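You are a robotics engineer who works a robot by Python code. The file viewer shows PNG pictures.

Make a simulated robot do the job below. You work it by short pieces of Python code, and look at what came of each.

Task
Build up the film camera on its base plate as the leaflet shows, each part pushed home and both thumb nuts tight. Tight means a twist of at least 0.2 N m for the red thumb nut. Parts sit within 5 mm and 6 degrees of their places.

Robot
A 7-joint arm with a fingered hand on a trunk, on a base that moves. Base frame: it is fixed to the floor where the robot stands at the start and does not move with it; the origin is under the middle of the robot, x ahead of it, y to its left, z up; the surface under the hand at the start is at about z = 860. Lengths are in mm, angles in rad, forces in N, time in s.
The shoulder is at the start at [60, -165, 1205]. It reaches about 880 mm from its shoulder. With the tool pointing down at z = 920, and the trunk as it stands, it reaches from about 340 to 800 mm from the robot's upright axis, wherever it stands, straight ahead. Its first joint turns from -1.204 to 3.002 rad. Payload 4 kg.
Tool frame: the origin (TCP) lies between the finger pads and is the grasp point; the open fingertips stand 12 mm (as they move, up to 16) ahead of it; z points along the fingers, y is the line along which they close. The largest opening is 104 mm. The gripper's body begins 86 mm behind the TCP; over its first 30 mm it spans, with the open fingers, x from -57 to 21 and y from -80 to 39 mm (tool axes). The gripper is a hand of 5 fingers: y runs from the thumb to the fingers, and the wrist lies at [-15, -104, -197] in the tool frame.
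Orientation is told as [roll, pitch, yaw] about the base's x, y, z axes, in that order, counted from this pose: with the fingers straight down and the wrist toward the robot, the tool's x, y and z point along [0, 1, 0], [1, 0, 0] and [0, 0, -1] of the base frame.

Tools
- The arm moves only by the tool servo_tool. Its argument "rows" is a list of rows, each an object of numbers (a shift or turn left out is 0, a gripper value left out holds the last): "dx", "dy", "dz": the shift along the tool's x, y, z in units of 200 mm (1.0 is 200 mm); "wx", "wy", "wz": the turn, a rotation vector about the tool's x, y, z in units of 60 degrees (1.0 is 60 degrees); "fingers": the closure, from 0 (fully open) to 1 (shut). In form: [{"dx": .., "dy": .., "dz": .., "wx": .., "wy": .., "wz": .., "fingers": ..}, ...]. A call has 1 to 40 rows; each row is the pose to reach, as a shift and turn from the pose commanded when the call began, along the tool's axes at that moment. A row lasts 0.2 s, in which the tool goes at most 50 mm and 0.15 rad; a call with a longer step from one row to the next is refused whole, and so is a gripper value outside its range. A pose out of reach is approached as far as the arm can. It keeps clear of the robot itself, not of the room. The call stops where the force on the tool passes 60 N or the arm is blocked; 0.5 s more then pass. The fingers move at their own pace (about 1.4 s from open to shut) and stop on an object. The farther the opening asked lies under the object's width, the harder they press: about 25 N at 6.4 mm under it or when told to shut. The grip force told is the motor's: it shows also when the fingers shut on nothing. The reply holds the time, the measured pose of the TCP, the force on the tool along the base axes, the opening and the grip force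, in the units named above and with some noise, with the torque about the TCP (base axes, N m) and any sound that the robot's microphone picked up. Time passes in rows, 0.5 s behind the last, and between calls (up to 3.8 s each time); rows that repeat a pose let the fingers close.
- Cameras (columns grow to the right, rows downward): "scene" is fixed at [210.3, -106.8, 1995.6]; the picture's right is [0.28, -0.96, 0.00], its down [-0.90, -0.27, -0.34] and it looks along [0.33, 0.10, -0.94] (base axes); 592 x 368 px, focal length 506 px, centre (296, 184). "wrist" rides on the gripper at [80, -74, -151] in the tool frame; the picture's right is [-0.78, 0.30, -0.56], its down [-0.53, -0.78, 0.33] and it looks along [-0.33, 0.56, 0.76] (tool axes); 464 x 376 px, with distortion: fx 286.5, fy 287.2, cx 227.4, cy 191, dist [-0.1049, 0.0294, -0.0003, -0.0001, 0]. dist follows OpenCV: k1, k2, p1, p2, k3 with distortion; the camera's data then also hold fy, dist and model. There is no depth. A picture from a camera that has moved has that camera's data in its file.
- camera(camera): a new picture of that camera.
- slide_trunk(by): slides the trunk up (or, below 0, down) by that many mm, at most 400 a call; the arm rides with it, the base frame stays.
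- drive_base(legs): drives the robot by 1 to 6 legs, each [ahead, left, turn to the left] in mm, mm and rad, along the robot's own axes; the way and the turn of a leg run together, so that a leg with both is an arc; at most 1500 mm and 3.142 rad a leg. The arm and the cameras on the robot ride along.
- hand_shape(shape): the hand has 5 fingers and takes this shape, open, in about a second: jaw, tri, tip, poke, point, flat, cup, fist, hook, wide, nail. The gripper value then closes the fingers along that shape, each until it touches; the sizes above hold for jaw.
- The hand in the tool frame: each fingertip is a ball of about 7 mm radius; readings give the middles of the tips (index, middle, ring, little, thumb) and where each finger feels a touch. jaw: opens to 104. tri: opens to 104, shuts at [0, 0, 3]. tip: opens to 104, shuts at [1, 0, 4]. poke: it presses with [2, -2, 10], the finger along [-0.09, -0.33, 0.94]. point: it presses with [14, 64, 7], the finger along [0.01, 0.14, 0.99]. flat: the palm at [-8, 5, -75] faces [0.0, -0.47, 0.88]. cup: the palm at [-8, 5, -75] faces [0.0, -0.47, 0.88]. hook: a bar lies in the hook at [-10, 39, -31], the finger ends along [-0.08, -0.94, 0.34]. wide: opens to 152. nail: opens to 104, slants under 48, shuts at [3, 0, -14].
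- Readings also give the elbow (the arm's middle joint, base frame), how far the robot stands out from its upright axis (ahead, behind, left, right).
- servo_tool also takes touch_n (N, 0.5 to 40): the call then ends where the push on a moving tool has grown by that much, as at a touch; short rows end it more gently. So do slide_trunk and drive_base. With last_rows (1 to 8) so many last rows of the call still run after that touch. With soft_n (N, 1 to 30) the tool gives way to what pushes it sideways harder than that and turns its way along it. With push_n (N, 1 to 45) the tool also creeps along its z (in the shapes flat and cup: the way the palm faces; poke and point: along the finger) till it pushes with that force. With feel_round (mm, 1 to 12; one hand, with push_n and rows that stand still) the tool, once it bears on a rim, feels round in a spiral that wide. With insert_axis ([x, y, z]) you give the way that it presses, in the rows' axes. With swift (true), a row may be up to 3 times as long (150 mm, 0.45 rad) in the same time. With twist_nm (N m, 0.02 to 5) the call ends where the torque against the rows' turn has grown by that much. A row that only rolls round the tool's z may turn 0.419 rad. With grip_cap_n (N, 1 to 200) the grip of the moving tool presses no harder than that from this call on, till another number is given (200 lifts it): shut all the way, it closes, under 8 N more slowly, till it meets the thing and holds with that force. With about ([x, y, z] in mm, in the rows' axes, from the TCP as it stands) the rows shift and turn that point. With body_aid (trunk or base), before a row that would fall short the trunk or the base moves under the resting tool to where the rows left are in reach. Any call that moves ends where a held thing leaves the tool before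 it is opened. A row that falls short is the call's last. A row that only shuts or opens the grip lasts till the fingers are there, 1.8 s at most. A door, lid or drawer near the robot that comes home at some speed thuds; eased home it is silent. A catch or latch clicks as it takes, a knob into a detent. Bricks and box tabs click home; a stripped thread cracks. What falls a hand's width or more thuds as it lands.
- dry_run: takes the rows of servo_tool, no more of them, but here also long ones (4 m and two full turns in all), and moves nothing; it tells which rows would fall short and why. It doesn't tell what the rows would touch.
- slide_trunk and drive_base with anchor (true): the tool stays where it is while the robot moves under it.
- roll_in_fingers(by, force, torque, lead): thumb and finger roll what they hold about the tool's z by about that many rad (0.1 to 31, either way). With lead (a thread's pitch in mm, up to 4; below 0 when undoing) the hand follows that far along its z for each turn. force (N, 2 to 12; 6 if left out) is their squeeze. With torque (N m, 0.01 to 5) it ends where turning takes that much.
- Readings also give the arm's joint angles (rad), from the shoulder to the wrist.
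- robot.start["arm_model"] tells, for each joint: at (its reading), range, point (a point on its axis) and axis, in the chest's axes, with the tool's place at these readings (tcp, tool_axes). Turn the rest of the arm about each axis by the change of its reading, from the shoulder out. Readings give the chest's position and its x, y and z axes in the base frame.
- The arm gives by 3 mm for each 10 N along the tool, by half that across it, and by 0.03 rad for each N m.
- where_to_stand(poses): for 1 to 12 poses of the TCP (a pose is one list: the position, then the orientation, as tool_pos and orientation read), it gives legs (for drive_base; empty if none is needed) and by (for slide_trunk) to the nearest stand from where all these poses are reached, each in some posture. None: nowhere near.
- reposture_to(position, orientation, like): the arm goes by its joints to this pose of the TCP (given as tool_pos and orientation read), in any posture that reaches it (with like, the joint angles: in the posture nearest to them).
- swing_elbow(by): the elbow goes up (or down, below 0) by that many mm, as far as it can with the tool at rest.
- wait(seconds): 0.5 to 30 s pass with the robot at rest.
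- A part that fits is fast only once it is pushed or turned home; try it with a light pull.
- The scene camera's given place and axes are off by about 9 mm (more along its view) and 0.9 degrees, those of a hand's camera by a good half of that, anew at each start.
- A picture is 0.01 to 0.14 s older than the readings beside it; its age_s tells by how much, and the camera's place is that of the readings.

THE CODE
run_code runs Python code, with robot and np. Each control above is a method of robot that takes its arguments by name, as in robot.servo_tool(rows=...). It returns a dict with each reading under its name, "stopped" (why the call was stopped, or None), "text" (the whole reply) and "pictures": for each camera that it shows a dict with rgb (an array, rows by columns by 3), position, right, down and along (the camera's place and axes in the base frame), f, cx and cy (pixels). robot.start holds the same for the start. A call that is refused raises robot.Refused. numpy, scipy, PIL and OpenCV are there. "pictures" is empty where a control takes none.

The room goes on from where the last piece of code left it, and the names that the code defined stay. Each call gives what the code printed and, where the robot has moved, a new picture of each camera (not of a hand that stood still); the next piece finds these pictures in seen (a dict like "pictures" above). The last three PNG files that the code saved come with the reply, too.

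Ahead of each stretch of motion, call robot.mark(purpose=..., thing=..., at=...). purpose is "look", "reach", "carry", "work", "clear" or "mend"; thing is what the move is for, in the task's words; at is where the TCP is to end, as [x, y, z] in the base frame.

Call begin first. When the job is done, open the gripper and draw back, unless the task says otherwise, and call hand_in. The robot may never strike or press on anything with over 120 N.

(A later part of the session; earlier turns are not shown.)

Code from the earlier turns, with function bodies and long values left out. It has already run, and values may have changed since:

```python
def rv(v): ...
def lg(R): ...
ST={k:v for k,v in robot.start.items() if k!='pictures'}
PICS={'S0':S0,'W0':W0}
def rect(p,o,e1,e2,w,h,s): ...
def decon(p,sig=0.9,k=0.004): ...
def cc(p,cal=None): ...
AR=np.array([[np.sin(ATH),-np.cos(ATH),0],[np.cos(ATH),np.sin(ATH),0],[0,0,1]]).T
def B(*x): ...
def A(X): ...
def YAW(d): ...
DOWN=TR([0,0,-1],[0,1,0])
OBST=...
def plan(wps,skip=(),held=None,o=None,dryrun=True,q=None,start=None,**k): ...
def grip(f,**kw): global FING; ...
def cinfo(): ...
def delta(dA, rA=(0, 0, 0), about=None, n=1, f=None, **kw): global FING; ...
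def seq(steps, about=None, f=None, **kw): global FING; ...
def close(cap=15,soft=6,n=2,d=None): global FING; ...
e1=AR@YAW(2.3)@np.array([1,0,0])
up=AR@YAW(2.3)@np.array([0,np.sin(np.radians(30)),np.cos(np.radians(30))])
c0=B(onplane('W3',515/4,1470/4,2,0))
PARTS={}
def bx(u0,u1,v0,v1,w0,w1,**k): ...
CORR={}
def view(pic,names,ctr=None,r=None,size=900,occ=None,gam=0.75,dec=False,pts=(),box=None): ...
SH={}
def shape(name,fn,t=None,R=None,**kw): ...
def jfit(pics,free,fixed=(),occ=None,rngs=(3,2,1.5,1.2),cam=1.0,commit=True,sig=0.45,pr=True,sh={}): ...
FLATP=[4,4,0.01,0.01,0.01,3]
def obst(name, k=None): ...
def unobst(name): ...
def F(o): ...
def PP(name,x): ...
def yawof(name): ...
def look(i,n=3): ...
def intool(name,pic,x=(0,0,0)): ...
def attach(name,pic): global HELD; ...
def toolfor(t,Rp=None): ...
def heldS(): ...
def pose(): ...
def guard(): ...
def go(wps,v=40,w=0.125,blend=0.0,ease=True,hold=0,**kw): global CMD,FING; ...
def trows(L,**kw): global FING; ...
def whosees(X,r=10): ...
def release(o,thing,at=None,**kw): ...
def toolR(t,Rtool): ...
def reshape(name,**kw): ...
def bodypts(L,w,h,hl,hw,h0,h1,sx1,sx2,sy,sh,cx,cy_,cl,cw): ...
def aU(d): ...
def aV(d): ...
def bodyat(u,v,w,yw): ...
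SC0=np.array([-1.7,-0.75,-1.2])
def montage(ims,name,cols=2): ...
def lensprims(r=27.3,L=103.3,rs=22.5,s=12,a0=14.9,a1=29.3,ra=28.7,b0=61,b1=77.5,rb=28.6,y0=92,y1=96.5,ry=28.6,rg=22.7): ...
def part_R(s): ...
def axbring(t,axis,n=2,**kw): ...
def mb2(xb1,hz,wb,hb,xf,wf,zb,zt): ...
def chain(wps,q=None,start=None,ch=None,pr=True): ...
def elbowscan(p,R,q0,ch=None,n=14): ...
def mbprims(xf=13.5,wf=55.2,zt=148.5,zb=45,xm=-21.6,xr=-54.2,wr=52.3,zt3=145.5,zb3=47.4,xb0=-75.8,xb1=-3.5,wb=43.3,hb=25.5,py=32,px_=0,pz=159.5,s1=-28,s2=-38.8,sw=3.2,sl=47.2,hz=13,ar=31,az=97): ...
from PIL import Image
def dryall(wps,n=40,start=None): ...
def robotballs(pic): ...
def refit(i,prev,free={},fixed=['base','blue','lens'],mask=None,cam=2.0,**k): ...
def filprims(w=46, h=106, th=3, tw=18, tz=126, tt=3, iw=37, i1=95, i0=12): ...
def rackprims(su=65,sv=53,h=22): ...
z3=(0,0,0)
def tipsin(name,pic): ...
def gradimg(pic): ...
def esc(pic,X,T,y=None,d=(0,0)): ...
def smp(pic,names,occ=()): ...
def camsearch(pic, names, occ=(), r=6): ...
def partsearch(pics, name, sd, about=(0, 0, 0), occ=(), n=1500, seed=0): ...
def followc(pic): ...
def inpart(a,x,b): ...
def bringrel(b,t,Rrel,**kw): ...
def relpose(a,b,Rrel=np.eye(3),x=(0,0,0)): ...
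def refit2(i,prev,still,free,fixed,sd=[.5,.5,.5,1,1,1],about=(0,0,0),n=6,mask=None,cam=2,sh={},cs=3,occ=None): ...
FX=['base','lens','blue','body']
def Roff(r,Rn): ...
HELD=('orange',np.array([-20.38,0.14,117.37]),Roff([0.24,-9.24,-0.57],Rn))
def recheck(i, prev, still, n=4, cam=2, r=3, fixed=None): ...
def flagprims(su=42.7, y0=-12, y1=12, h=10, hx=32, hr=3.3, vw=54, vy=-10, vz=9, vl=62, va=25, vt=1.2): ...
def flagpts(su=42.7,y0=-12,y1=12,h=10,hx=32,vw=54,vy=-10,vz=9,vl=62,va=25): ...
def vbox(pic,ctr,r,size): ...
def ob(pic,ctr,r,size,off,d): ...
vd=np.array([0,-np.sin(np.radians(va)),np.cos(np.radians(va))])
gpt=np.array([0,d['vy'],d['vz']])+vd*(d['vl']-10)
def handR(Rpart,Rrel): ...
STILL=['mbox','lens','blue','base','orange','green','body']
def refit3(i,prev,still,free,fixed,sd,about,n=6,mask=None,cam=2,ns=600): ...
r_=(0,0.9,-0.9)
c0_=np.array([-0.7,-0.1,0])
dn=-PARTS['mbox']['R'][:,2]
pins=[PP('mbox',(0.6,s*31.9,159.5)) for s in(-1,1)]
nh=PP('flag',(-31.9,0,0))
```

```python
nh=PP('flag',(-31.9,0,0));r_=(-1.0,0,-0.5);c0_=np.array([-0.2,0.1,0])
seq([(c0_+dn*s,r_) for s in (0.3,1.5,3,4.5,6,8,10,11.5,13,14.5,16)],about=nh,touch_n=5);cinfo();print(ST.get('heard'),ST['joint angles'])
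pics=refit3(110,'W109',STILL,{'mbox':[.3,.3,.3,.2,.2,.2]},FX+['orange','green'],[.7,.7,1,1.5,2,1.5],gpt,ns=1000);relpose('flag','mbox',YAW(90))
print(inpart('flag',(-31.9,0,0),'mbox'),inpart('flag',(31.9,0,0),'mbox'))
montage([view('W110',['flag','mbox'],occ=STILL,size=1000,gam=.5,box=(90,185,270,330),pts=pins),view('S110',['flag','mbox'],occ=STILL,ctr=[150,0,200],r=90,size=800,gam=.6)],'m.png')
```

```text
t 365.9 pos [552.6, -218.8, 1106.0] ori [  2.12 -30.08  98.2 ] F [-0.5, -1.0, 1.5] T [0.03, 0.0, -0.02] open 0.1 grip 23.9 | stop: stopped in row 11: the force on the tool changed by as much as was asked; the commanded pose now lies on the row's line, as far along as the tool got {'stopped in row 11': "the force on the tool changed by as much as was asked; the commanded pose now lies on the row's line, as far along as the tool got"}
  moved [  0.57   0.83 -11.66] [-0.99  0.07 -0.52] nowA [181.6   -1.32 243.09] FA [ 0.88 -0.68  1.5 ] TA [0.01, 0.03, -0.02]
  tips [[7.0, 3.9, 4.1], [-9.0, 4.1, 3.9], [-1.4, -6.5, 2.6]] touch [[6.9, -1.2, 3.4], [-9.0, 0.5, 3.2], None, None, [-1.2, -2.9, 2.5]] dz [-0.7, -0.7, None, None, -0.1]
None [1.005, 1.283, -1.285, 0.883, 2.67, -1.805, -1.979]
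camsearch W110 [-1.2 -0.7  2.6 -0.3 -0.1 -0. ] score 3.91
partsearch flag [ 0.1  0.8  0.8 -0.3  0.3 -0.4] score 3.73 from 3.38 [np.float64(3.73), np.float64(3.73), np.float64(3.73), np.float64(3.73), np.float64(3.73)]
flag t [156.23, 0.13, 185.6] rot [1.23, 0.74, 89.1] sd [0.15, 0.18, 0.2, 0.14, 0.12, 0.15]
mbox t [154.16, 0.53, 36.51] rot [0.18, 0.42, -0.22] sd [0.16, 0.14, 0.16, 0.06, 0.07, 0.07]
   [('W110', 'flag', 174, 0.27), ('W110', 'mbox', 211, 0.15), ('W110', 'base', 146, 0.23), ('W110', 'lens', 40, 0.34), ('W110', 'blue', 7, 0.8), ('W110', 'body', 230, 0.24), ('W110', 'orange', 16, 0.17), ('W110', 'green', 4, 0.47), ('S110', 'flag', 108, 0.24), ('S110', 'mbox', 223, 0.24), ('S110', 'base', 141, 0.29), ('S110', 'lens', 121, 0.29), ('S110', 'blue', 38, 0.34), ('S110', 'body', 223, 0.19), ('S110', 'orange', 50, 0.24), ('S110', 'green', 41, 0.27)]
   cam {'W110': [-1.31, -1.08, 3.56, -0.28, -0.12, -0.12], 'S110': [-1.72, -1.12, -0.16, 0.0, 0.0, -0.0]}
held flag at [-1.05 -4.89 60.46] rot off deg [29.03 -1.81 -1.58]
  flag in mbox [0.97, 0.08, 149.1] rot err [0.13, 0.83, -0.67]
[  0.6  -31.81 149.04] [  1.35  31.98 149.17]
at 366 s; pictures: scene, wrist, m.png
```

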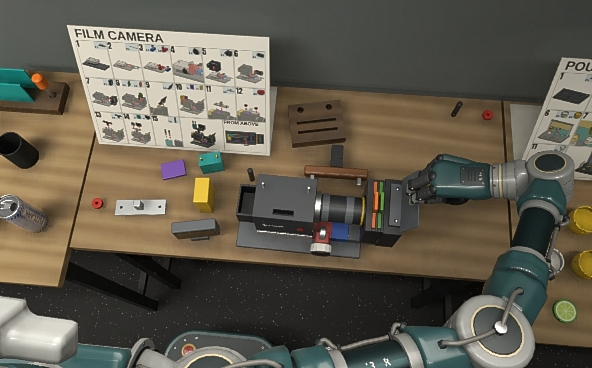

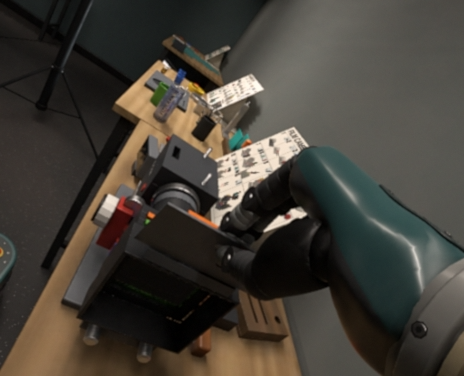

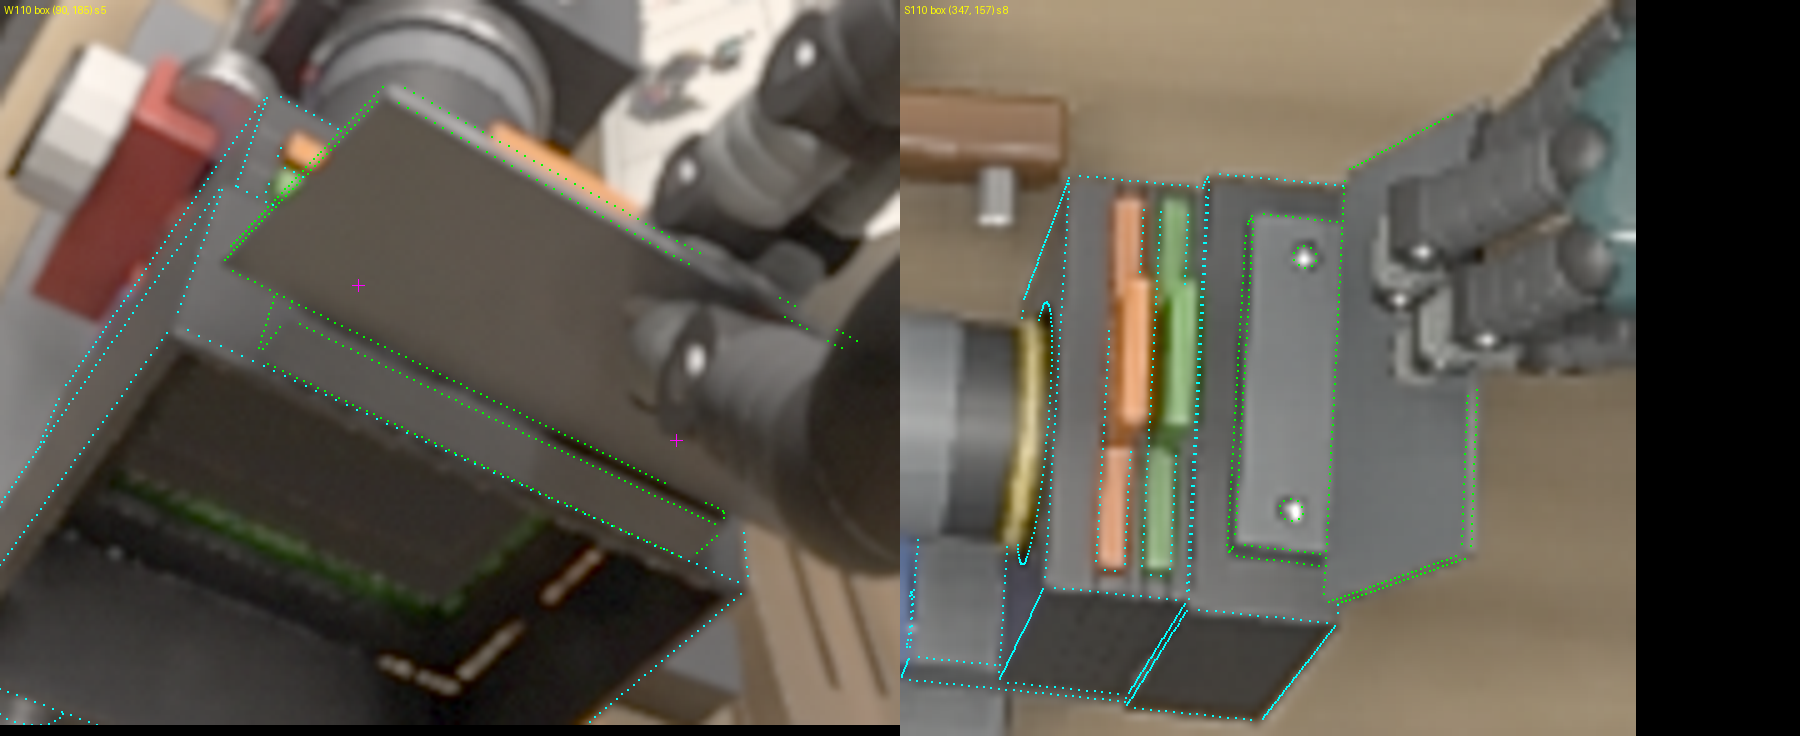

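```python
robot.mark(purpose='work',thing='flag',at=(pose()[0]+[0,0,-2]).round().tolist())
seq([(dn*s,z3) for s in (1.5,3,4.5,6,7.5)],touch_n=10);cinfo();print(ST.get('heard'))
pics=refit3(111,'W110',STILL,{'mbox':[.5,.3,.5,.2,.5,.2]},FX+['orange','green'],[.7,.7,1,1,1.5,1],gpt,ns=400);relpose('flag','mbox',YAW(90))
```

```text
t 367.3 pos [553.4, -218.7, 1105.0] ori [  2.12 -30.08  98.2 ] F [-0.7, 0.5, 2.0] T [0.03, -0.07, 0.06] open 0.1 grip 24.3 | stop: stopped in row 5: the force on the tool changed by as much as was asked; the commanded pose now lies on the row's line, as far along as the tool got {'stopped in row 5': "the force on the tool changed by as much as was asked; the commanded pose now lies on the row's line, as far along as the tool got"}
  moved [ 0.95  0.83 -1.57] [ 0.05 -0.06  0.11] nowA [182.55  -0.49 241.52] FA [-0.63 -0.59  2.  ] TA [0.07, 0.02, 0.06]
  tips [[9.2, 3.9, 4.4], [-9.0, 4.1, 3.9], [-1.0, -5.4, 2.3]] touch [[8.9, -0.2, 3.1], [-9.0, 0.4, 2.9], None, None, [-1.1, -1.6, 1.9]] dz [-1.3, -1.0, None, None, -0.4]
None
camsearch W111 [-0.8 -1.5  2.8 -0.3 -0.1 -0.1] score 3.90
partsearch flag [-0.2 -0.1  1.  -0.3 -0.2  0.5] score 3.72 from 3.34 [np.float64(3.72), np.float64(3.72), np.float64(3.72), np.float64(3.72), np.float64(3.71)]
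flag t [156.36, 0.63, 185.38] rot [0.91, 0.81, 89.24] sd [0.15, 0.18, 0.21, 0.15, 0.12, 0.15]
mbox t [154.24, 0.7, 36.38] rot [0.05, 0.42, -0.2] sd [0.17, 0.14, 0.18, 0.07, 0.07, 0.07]
   [('W111', 'flag', 159, 0.22), ('W111', 'mbox', 213, 0.15), ('W111', 'base', 144, 0.25), ('W111', 'lens', 38, 0.31), ('W111', 'blue', 7, 0.83), ('W111', 'body', 234, 0.21), ('W111', 'orange', 16, 0.16), ('W111', 'green', 4, 0.51), ('S111', 'flag', 108, 0.23), ('S111', 'mbox', 220, 0.26), ('S111', 'base', 140, 0.28), ('S111', 'lens', 121, 0.29), ('S111', 'blue', 38, 0.3), ('S111', 'body', 223, 0.19), ('S111', 'orange', 50, 0.24), ('S111', 'green', 41, 0.25)]
   cam {'W111': [-0.78, -0.8, 3.16, -0.28, -0.23, 0.04], 'S111': [-1.74, -1.06, -0.21, 0.0, 0.0, -0.0]}
held flag at [-0.49 -4.32 60.05] rot off deg [29.24 -1.49 -1.68]
  flag in mbox [1.02, 0.08, 149.02] rot err [0.02, 0.67, -0.56]
at 367 s; pictures: scene, wrist
```

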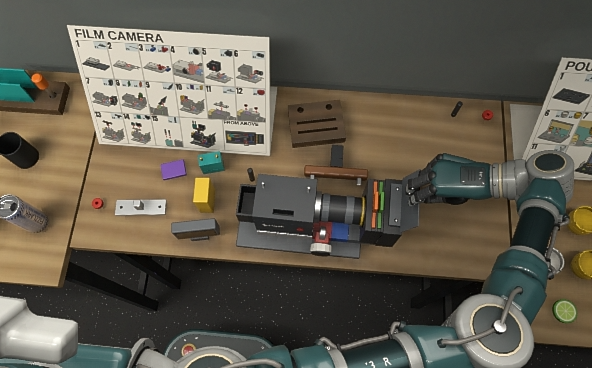

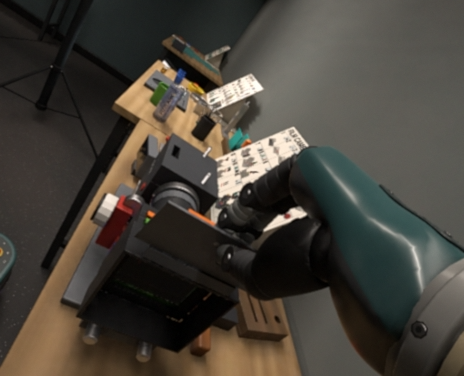

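```python
obst('flag');obst('mbox')
def leafcell(pic,x0,x1,y0,y1,s=6,dec=True):
    p=cc(pic);p=decon(p) if dec else p
    o=c0+e1*x0+up*y1;I=rect(p,o,e1,-up,x1-x0,y1-y0,s);return Image.fromarray(np.clip(I,0,255).astype(np.uint8))
L_=lambda x,y:A(c0+e1*x+up*y)
for nm,(x,y) in dict(s10=(-175,140),s11=(-105,140),s12=(-35,140),s14=(-315,50),s15=(-245,50),fin=(-175,50),above=(-70,50)).items(): print(nm,whosees(L_(x,y),25)[:7])
montage([leafcell('W3',-420,0,0,300,s=4)],'m.png')
```

```text
s10 [('W4', 301), ('W3', 311), ('W5', 338), ('W11', 357), ('W12', 357), ('W8', 359), ('W9', 359)]
s11 [('W11', 291), ('W12', 291), ('W8', 292), ('W9', 292), ('W7', 293), ('W10', 293), ('W3', 296)]
s12 [('W8', 225), ('W9', 225), ('W7', 227), ('W10', 227), ('W11', 228), ('W12', 228), ('W36', 269)]
s14 [('W4', 312), ('W102', 319), ('W5', 473), ('W46', 640), ('W58', 666), ('W57', 678), ('W69', 728)]
s15 [('W4', 310), ('W102', 345), ('W34', 347), ('W5', 432), ('W46', 580), ('W58', 613), ('W57', 627)]
fin [('W3', 337), ('W34', 351), ('W5', 399), ('W63', 406), ('W64', 406), ('W62', 418), ('W2', 471)]
above [('W6', 297), ('W3', 322), ('W5', 369), ('W34', 381), ('W63', 383), ('W64', 383), ('W31', 391)]
at 367 s; pictures: m.png
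```

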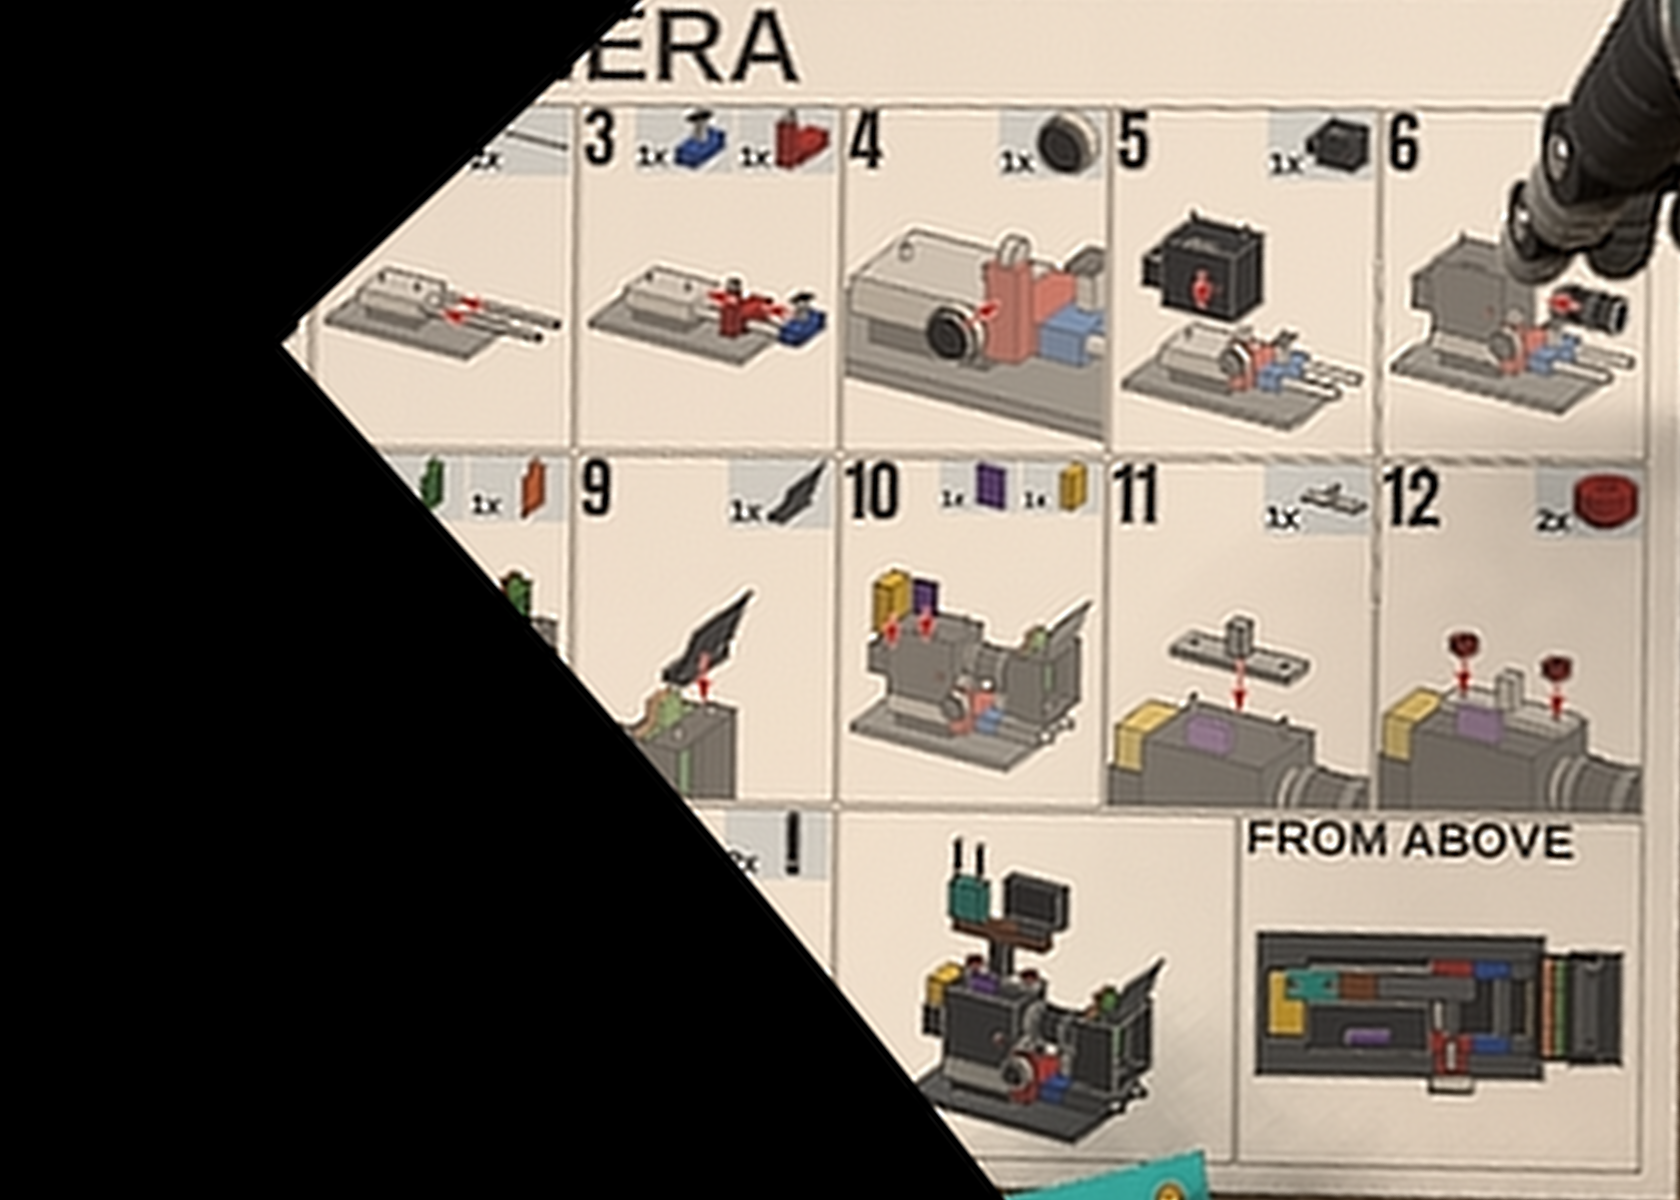

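```python
def boxprims(a=10,b=10,h=10): return [bx(-a,a,-b,b,0,h)]
shape('yellow',boxprims,[-253.7,33,0],5,a=16,b=28.5,h=77);shape('card',boxprims,[-346,101.5,0],19.4,a=27,b=19,h=9.5)
print(whosees([-253,33,60],20)[:8],whosees([-346,101,8],20)[:8]); print(SH['body'][1])
ims=[view(n,['yellow'],ctr=[-253,33,40],r=70,size=480,gam=.8) for n in ['W5','W34','W46','S111']]+[view(n,['card'],ctr=[-346,101,5],r=50,size=480,gam=.8) for n in ['W5','W34','W105','S111']]
montage(ims,'m.png',4)
```

```text
[('W5', 382), ('W46', 428), ('W58', 439), ('W57', 451), ('W69', 533), ('W45', 537), ('W68', 547), ('W44', 550)] [('W34', 307), ('W46', 548), ('W58', 550), ('W57', 563), ('W69', 642), ('W45', 655), ('W68', 656), ('W44', 667)]
{'L': 119.4, 'w': 89.2, 'h': 108.6344394570615, 'mz': 68.84180638767923, 'mr': 32.63956005227067, 'ml': 11.256651682276381, 'mi': 23.40504025548151, 'hl': 38.54749454812661, 'hw': 66.88521756418324, 'h0': 19.64956104520987, 'h1': 68.74937532900795, 'ht': 4.834046035396286, 'sx1': -14.3, 'sx2': -104, 'sy': 17.5, 'sh': 21.58301427757798, 'sr': 3, 'cx': -59.32547037791409, 'cy_': -30.65371825000483, 'cl': 40.66866634792998, 'cw': 10.735428707862965}
at 367 s; pictures: m.png
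```

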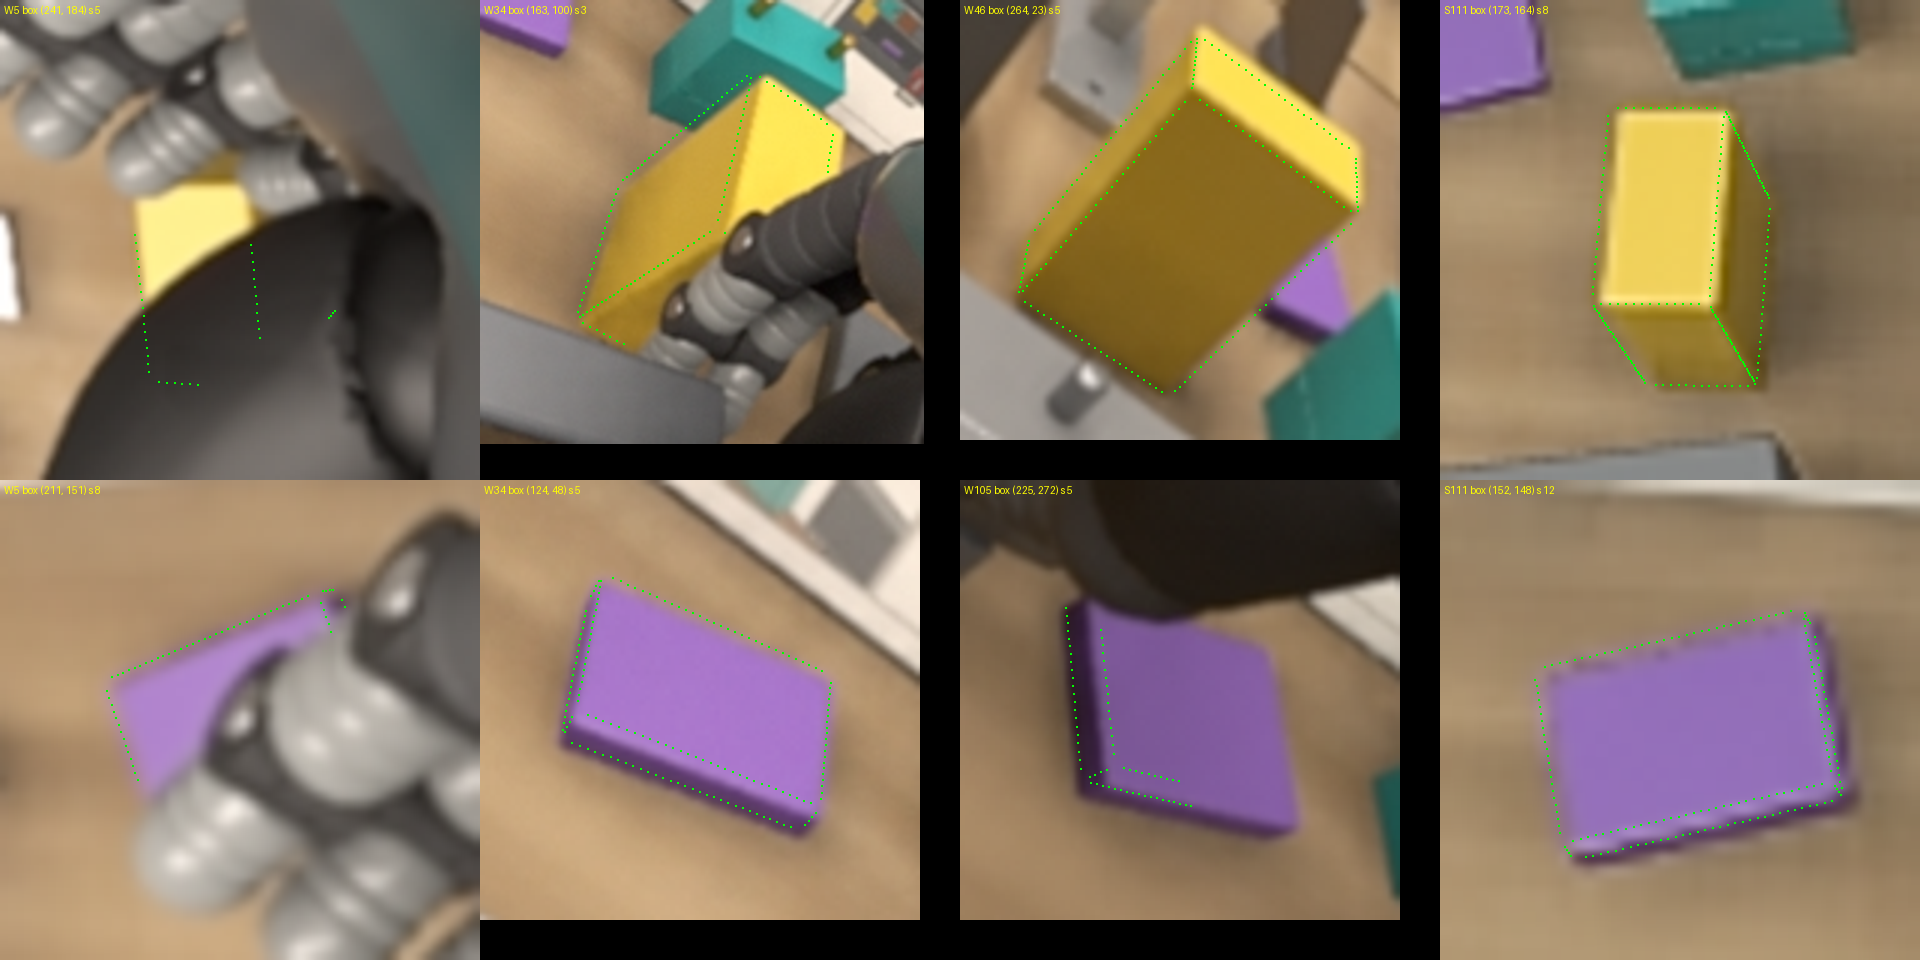

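```python
PARTS['yellow']['t']+=[1.5,-0.5,0];PARTS['card']['t']+=[1,-2,0]
PICS['W46']['mask']=[[(264,70),(264,115),(330,115),(290,88)]]
jfit(['W34','W46','S111','S106'],{'yellow':FLATP},sh={'yellow':dict(a=1.5,b=1.5,h=2)},rngs=(3,2,1.5,1.2))
jfit(['W34','W105','W104','S111','S106'],{'card':FLATP},sh={'card':dict(a=1.5,b=1.5,h=1)},rngs=(3,2,1.5,1.2))
del OBST['yellow'],OBST['card'];obst('yellow');obst('card')
p,R=pose();vup=AR@PARTS['flag']['R']@vd
Rg=YAW(yawof('yellow'))@DOWN;pg=B(PP('yellow',(0,0,SH['yellow'][1]['h']-7)))
dR=lg(Rg@R.T)
wp=[(p+vup*32,R,F(30),16),(p+vup*32+AR@[-40,0,30],rv(.1*dR)@R,F(40)),(B(-40,40,290),rv(.55*dR)@R,F(60)),(B(-235,35,240),rv(.95*dR)@R,F(74)),(pg+[0,0,35],Rg,F(74))]
ps,qs=plan(wp,blend=2,skip=['flag#1'])
ps2,qs2=plan([(pg,Rg)],q=qs[-1],start=(pg+[0,0,35],Rg),o=74,skip=['yellow#0'])
ps3,qs3=plan([(pg+[0,0,110],Rg),(B(-137,0,225),DOWN),(B(-137,0,165),DOWN)],q=qs2[-1],start=(pg,Rg),o=57,skip=['yellow#0'])
```

```text
yellow t [-251.46, 31.33, -0.0] rot [0.0, -0.0, 4.66] sd [0.44, 0.48, 0.01, 0.01, 0.01, 0.19]
  shape yellow {'a': (15.6, 0.1), 'b': (28.4, 0.1), 'h': (79.3, 0.4)}
   [('W34', 'yellow', 98, 0.17), ('W46', 'yellow', 77, 0.18), ('S111', 'yellow', 59, 0.23), ('S106', 'yellow', 59, 0.23)]
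   cam {'W34': [-1.08, -1.03, -0.24, -0.22, -0.02, 0.15], 'W46': [-0.19, -0.22, -0.12, 0.09, 0.13, 0.04], 'S111': [-1.33, -0.41, -1.22, 0.0, -0.0, -0.0], 'S106': [-1.34, -0.42, -1.22, 0.0, -0.0, -0.0]}
card t [-345.4, 99.47, -0.0] rot [0.0, 0.0, 19.34] sd [0.49, 0.5, 0.01, 0.01, 0.01, 0.29]
  shape card {'a': (27.4, 0.1), 'b': (19.9, 0.1), 'h': (8.2, 0.2)}
   [('W34', 'card', 78, 0.11), ('W105', 'card', 35, 0.07), ('S111', 'card', 36, 0.18), ('S106', 'card', 36, 0.17)]
   cam {'W34': [-0.3, -0.84, -0.19, -0.17, 0.1, 0.09], 'W105': [-0.13, -0.2, -0.24, -0.09, 0.07, 0.0], 'W104': [0.0, -0.0, -0.0, 0.0, -0.0, -0.0], 'S111': [-1.58, -0.47, -1.13, 0.0, -0.0, -0.0], 'S106': [-1.59, -0.45, -1.09, 0.0, -0.0, -0.0]}
rows 20 err 0.0 q [0.85, 0.62, -1.45, 2.03, 0.28, -1.4, 1.37] margin [1.93, 0.98, 1.12, 0.21, 0.17, 0.15, 1.03] elbowA [  83.5  -145.39  322.97]
clear: [('yellow#0', 21, 'row19', 's5'), ('monitor', 25, 'row19', 's17'), ('flag#0', 39, 'row0', 's17'), ('mbox#5', 49, 'row0', 's5'), ('mbox#4', 49, 'row0', 's0')]
every row is in reach

rows 3 err 0.0 q [0.79, 0.6, -1.47, 1.95, 0.22, -1.33, 1.38] margin [1.95, 1.0, 1.09, 0.5, 2.6, 0.63, 1.62] elbowA [  79.28 -153.93  309.82]
clear: [('monitor', 9, 'row2', 's18'), ('teal', 24, 'row2', 's0'), ('body#3', 44, 'row2', 's22'), ('table', 61, 'row2', 's0'), ('body#0', 71, 'row2', 's24')]
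rows 9 err 0.0 q [0.84, 1.0, -1.34, 2.32, 0.4, -1.37, 1.36] margin [1.96, 1.01, 1.11, 0.13, 2.33, 0.46, 1.63] elbowA [ 179.69 -211.14  383.2 ]
clear: [('body#0', 0, 'row8', 's6'), ('body#6', 1, 'row8', 's11'), ('body#3', 17, 'row8', 's5'), ('monitor', 22, 'row0', 's18'), ('teal', 38, 'row0', 's0')]
at 367 s; pictures: scene, wrist
```

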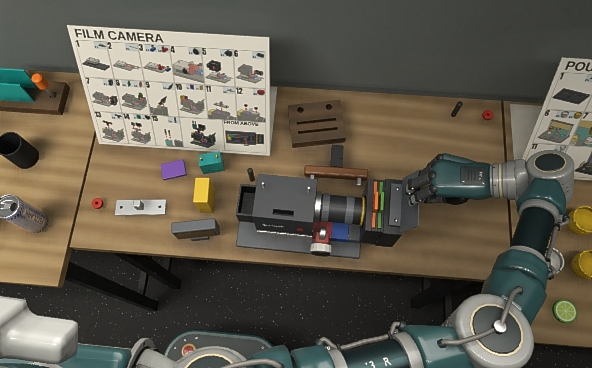

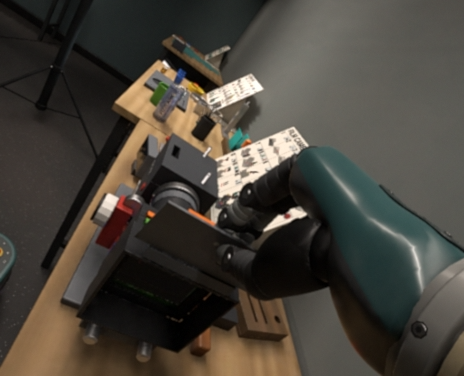

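```python
Rg=handR(PARTS['yellow']['R'],aV(-8));gy=np.array([-3,0,79.3-7]);pg=B(PP('yellow',gy));print(np.round(AR.T@Rg,2))
dR=lg(Rg@R.T)
wp=[(p+vup*32,R,F(30),16),(p+vup*32+AR@[-40,0,30],rv(.1*dR)@R,F(40)),(B(-40,40,290),rv(.55*dR)@R,F(60)),(B(-235,35,235),rv(.95*dR)@R,F(74)),(pg+[0,0,35],Rg,F(74))]
ps,qs=plan(wp,blend=2,skip=['flag#1'])
Rf=handR(np.eye(3),aV(-8));plan([(pg,Rg),(pg+[0,0,110],Rg),(B(-140,0,225),Rf),(B(-140,0,165),Rf)],q=qs[-1],start=(pg+[0,0,35],Rg),o=57,skip=['yellow#0'])
release(30,'flag',at=p+vup*32,grip_cap_n=15)
robot.mark(purpose='reach',thing='battery',at=pg.round().tolist())
go(wp,blend=2)
pics=look(112,5);camsearch('W112',['yellow'],r=4)
jfit(pics+['W34','W46'],{'yellow':[2,2,.01,.01,.01,1]},sh={'yellow':dict(a=1,b=1,h=1)},rngs=(2,1.5,1.2))
c_,Rt=intool('yellow','W112',gy);print(c_,np.round(Rt,3))
montage([view('W112',['yellow','card'],size=1000,gam=.7),view('S112',['flag','mbox','blue'],occ=STILL,ctr=[120,0,150],r=110,size=800,gam=.6)],'m.png')
```

```text
[[-0.99 -0.08  0.14]
 [-0.08  1.    0.01]
 [-0.14  0.   -0.99]]
rows 20 err 0.0 q [0.87, 0.53, -1.48, 1.99, 0.25, -1.55, 1.33] margin [1.93, 0.93, 1.08, 0.2, 0.18, 0.15, 1.03] elbowA [  57.02 -129.5   318.87]
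clear: [('yellow#0', 20, 'row19', 's0'), ('monitor', 24, 'row19', 's17'), ('flag#0', 39, 'row0', 's17'), ('mbox#5', 49, 'row0', 's5'), ('mbox#4', 49, 'row0', 's0')]
every row is in reach

rows 10 err 0.0 q [0.9, 0.9, -1.41, 2.3, 0.36, -1.56, 1.33] margin [1.97, 0.93, 1.07, 0.15, 2.37, 0.3, 1.67] elbowA [ 157.92 -183.61  374.56]
clear: [('body#0', 3, 'row8', 's5'), ('body#6', 9, 'row9', 's11'), ('body#3', 15, 'row9', 's0'), ('monitor', 24, 'row1', 's17'), ('teal', 40, 'row1', 's0')]
t 368.9 pos [553.9, -217.3, 1103.2] ori [  2.35 -30.08  98.09] F [-0.2, -0.3, 0.4] T [-0.01, 0.01, -0.04] open 30.6 grip 0.1 | stop: None 
  tips [[8.5, 21.8, 4.7], [-9.3, 21.5, 2.9], [-24.2, -7.2, -56.4], [-35.9, -7.7, -61.9], [0.4, -22.2, 3.5]]
t 374.0 pos [501.7, 216.7, 969.0] ori [-8.14 -0.17 15.81] F [0.6, -0.4, -0.1] T [-0.01, 0.0, 0.0] open 72.7 grip 0.1 | stop: None 
  atA [-253.6    31.95  105.86] errA [ 0.85  0.86 -1.44] [ 0.25 -0.12 -0.13] FA [ 0.51  0.51 -0.1 ] q [0.888, 0.529, -1.51, 1.998, 0.25, -1.555, 1.349]
camsearch W112 [ 0.1 -0.7 -0.2  0.   0.   0. ] score 4.34
yellow t [-251.82, 30.15, -0.0] rot [0.0, -0.0, 4.7] sd [0.55, 0.65, 0.01, 0.01, 0.01, 0.17]
  shape yellow {'a': (15.7, 0.1), 'b': (28.3, 0.1), 'h': (79.2, 0.3)}
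   [('W112', 'yellow', 147, 0.15), ('S112', 'yellow', 5, 0.44), ('W34', 'yellow', 98, 0.15), ('W46', 'yellow', 75, 0.18)]
   cam {'W112': [0.19, 0.1, -0.98, 0.11, -0.11, 0.03], 'S112': [-1.36, -0.49, -1.17, 0.0, -0.0, -0.0], 'W34': [-0.94, -0.7, 0.01, -0.12, -0.05, 0.16], 'W46': [0.09, -0.04, 0.05, 0.12, 0.13, -0.09]}
[ 6.29 -1.19 33.29] [[-0.99  0.01 -0.14]
 [ 0.01  1.    0.  ]
 [ 0.14  0.   -0.99]]
at 374 s; pictures: scene, wrist, m.png
```

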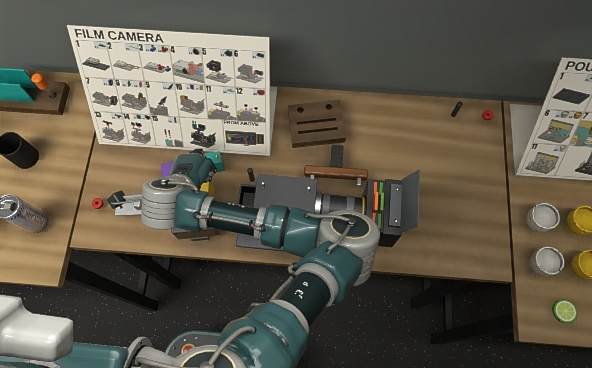

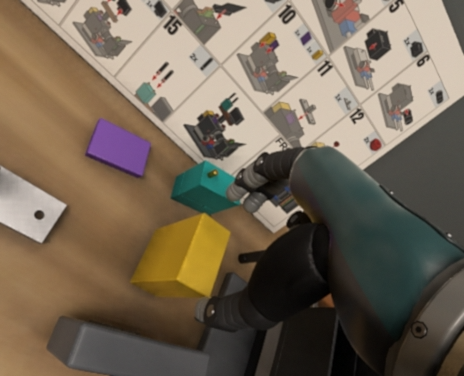

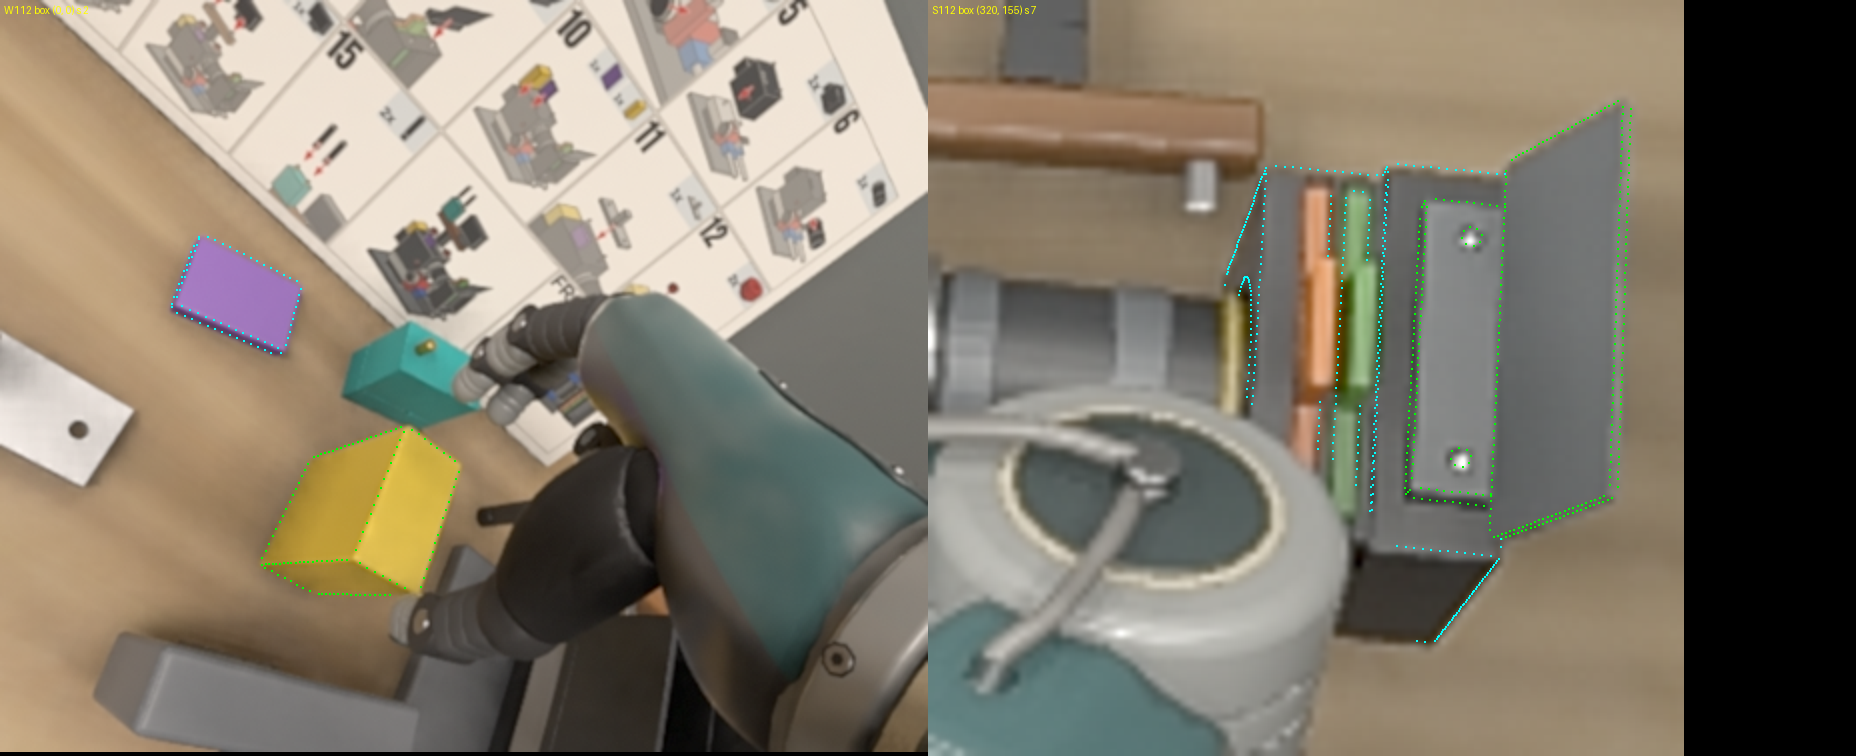

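```python
d=np.array([6.5,-0.8,33.0])
trows([(*(d*s),F(72)) for s in(.25,.6,.87,1)],touch_n=3)
assert not ST['stopped']
close(soft=6);grip(1.0,grip_cap_n=15);cinfo()
pics=look(113,4);CORR['W113']=CORR['W112'].copy()
camsearch('W113',['card'],r=3)
partsearch(['W113'],'yellow',[1,1,.3,.7,.7,1.5],about=(0,0,40),n=400)
jfit(pics[:1],{'yellow':[2,2,.3,1,1,2]},fixed=['card'],cam=1,rngs=(1.5,1.2));tipsin('yellow','W113');attach('yellow','W113')
montage([view('W113',['yellow','card'],size=1000,gam=.7)],'m.png')
```

```text
t 375.9 pos [500.5, 216.9, 935.5] ori [-8.14 -0.17 15.81] F [-0.2, 1.0, 0.3] T [-0.05, -0.02, -0.03] open 71.8 grip 0.1 | stop: None 
t 377.4 pos [500.5, 216.5, 935.7] ori [-8.19 -0.34 15.58] F [-0.2, 0.6, -0.4] T [0.0, 0.02, -0.05] open 53.4 grip 6.0 | stop: None 
  tips [[9.5, 33.1, 3.7], [-8.7, 32.3, 4.5], [0.1, -35.7, 2.5]] touch [[8.9, 26.6, 4.3], [-9.3, 28.0, 4.4], None, None, [0.5, -30.1, 2.9]] dz [0.6, -0.1, None, None, 0.4]
t 378.1 pos [500.5, 216.7, 935.6] ori [-8.02 -0.4  15.7 ] F [0.2, -0.2, 0.0] T [0.0, 0.0, 0.0] open 51.2 grip 15.2 | stop: None 
  tips [[8.6, 31.1, 3.8], [-8.4, 32.0, 3.9], [-25.2, -6.2, -64.0], [-36.2, -6.6, -69.1], [0.1, -35.7, 2.5]]
  tips [[8.6, 31.1, 3.8], [-8.4, 32.0, 3.9], [0.1, -35.7, 2.5]] touch [[8.4, 28.0, 4.0], [-7.9, 27.5, 3.7], None, None, [-0.8, -30.2, 3.4]] dz [0.2, -0.2, None, None, 0.9]
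camsearch W113 [-1.2  0.7 -0.6  0.1 -0.1  0. ] score 5.25
partsearch yellow [ 0.3 -0.5  0.1 -0.1 -0.2  0.7] score 3.98 from 3.61 [np.float64(3.98), np.float64(3.98), np.float64(3.98), np.float64(3.98), np.float64(3.98)]
yellow t [-251.65, 29.75, 0.26] rot [0.25, -0.37, 4.99] sd [0.23, 0.32, 0.27, 0.19, 0.16, 0.2]
   [('W113', 'yellow', 132, 0.16), ('W113', 'card', 93, 0.09)]
   cam {'W113': [-0.73, 0.39, 0.48, -0.02, 0.04, 0.13]}
tips in yellow [[-9.1, 32.5, 67.9], [7.7, 33.3, 70.1], [-1.6, -34.3, 70.2]] touch [[-8.9, 29.4, 67.7], [7.2, 28.8, 70.2], [-0.6, -28.9, 69.4]]
held yellow at [ 8.29 -1.46 72.28] rot off deg [ 0.05  7.72 -0.64]
at 378 s; pictures: scene, wrist, m.png
```

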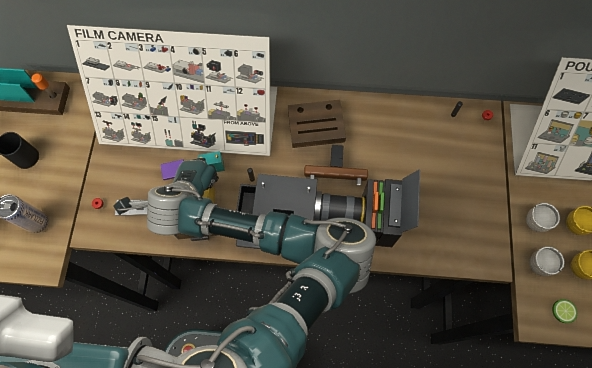

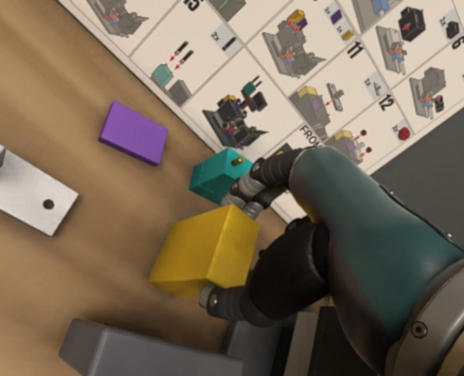

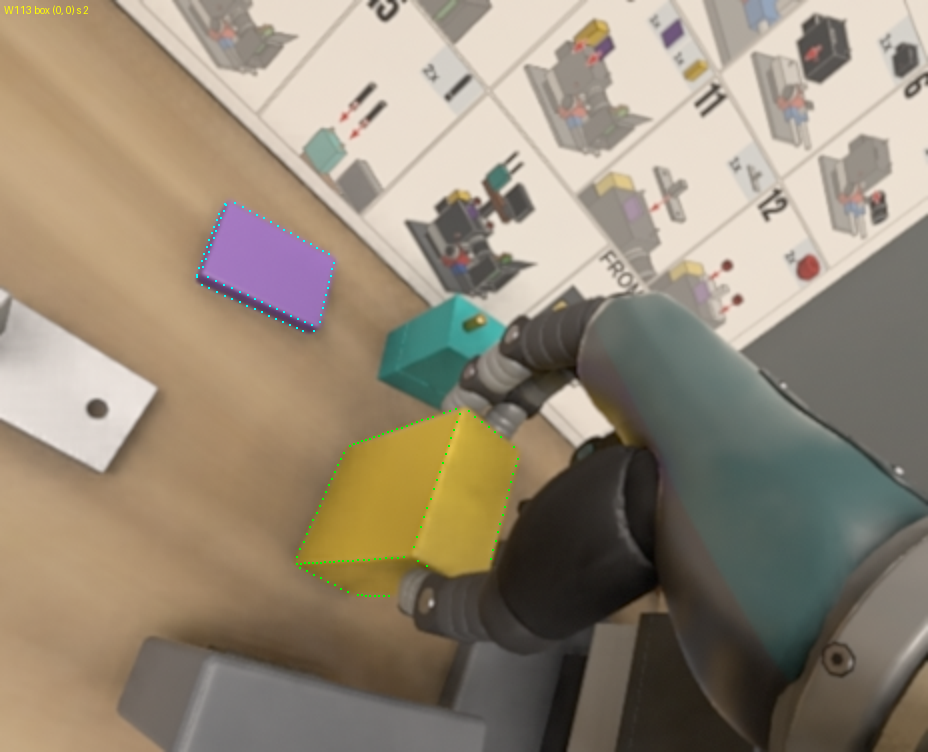

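```python
unobst('yellow');p,R=pose()
ph,Rf=toolfor([-142,-1,150]);pf,_=toolfor([-136.3,0,93])
wp=[(p+[0,0,25],R,1,15),(p+AR@[10,-3,120],R,1),(ph+AR@[-25,3,22],Rf,1),(ph,Rf,1,15)]
ps,qs=plan(wp,held=heldS(),o=52,blend=1.5,skip=['table'])
robot.mark(purpose='carry',thing='battery',at=pf.round().tolist())
go(wp,blend=1.5);cinfo()
pics=look(114,6);followc('W114');camsearch('W114',['body','base'],['yellow'],r=5);followc('W114')
partsearch(['W114'],'yellow',[.5,.5,.5,1,1.5,1],about=gy,n=400)
jfit(pics,{'yellow':[1,1,.7,2,2,2]},fixed=['body','base','lens'],cam=2,rngs=(1.5,1.2,1.2));attach('yellow','W114');relpose('yellow','body')
montage([view('W114',['yellow','body','base'],size=1000,gam=.6),view('S114',['yellow','body'],ctr=[-130,0,170],r=110,size=800,gam=.6)],'m.png')
```

```text
rows 11 err 0.0 q [1.02, 0.91, -1.35, 2.39, 0.53, -1.66, 1.33] margin [1.92, 0.93, 1.04, 0.13, 2.3, 0.25, 1.65] elbowA [ 157.18 -169.38  401.01]
clear: [('body#0', 6, 'row10', 's42'), ('body#3', 12, 'row10', 's28'), ('monitor', 19, 'row0', 's18'), ('body#6', 20, 'row10', 's79'), ('teal', 35, 'row0', 's0')]
every row is in reach

t 380.7 pos [492.4, 101.4, 1087.2] ori [-7.85 -0.06 10.89] F [0.3, -1.0, -2.1] T [0.03, 0.0, -0.03] open 50.6 grip 15.2 | stop: None 
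  atA [-143.34    0.69  224.54] errA [0.14 0.33 1.8 ] [-0.03 -0.07  0.33] FA [ 1.04  0.1  -2.1 ] q [0.967, 0.89, -1.286, 2.391, 0.504, -1.698, 1.295]
  tips [[8.6, 31.1, 3.8], [-8.4, 32.0, 3.9], [0.1, -35.7, 2.5]] touch [[9.2, 27.3, 3.4], [-8.4, 28.0, 3.6], None, None, [0.5, -30.4, 2.8]] dz [-0.4, -0.3, None, None, 0.3]
camsearch W114 [-0.1 -0.7 -0.2  0.   0.   0. ] score 3.59
partsearch yellow [-0.4 -0.  -0.1 -0.5  0.6 -0.4] score 5.25 from 4.88 [np.float64(5.25), np.float64(5.24), np.float64(5.25), np.float64(5.25), np.float64(5.25)]
yellow t [-142.62, -1.39, 151.21] rot [0.06, 0.44, 0.04] sd [0.22, 0.15, 0.38, 0.14, 0.12, 0.16]
   [('W114', 'yellow', 132, 0.16), ('W114', 'body', 218, 0.4), ('W114', 'base', 228, 0.22), ('W114', 'lens', 1, 0.29), ('S114', 'body', 65, 0.21), ('S114', 'lens', 90, 0.28)]
   cam {'W114': [-2.72, 0.66, 1.91, -0.14, -0.22, -0.33], 'S114': [-1.75, -0.99, -0.74, -0.0, 0.0, -0.0]}
held yellow at [ 9.9  -2.41 70.61] rot off deg [ 0.15  7.94 -0.07]
  yellow in body [-142.62, -1.39, 82.91] rot err [0.06, 0.44, 0.04]
at 381 s; pictures: scene, wrist, m.png
```

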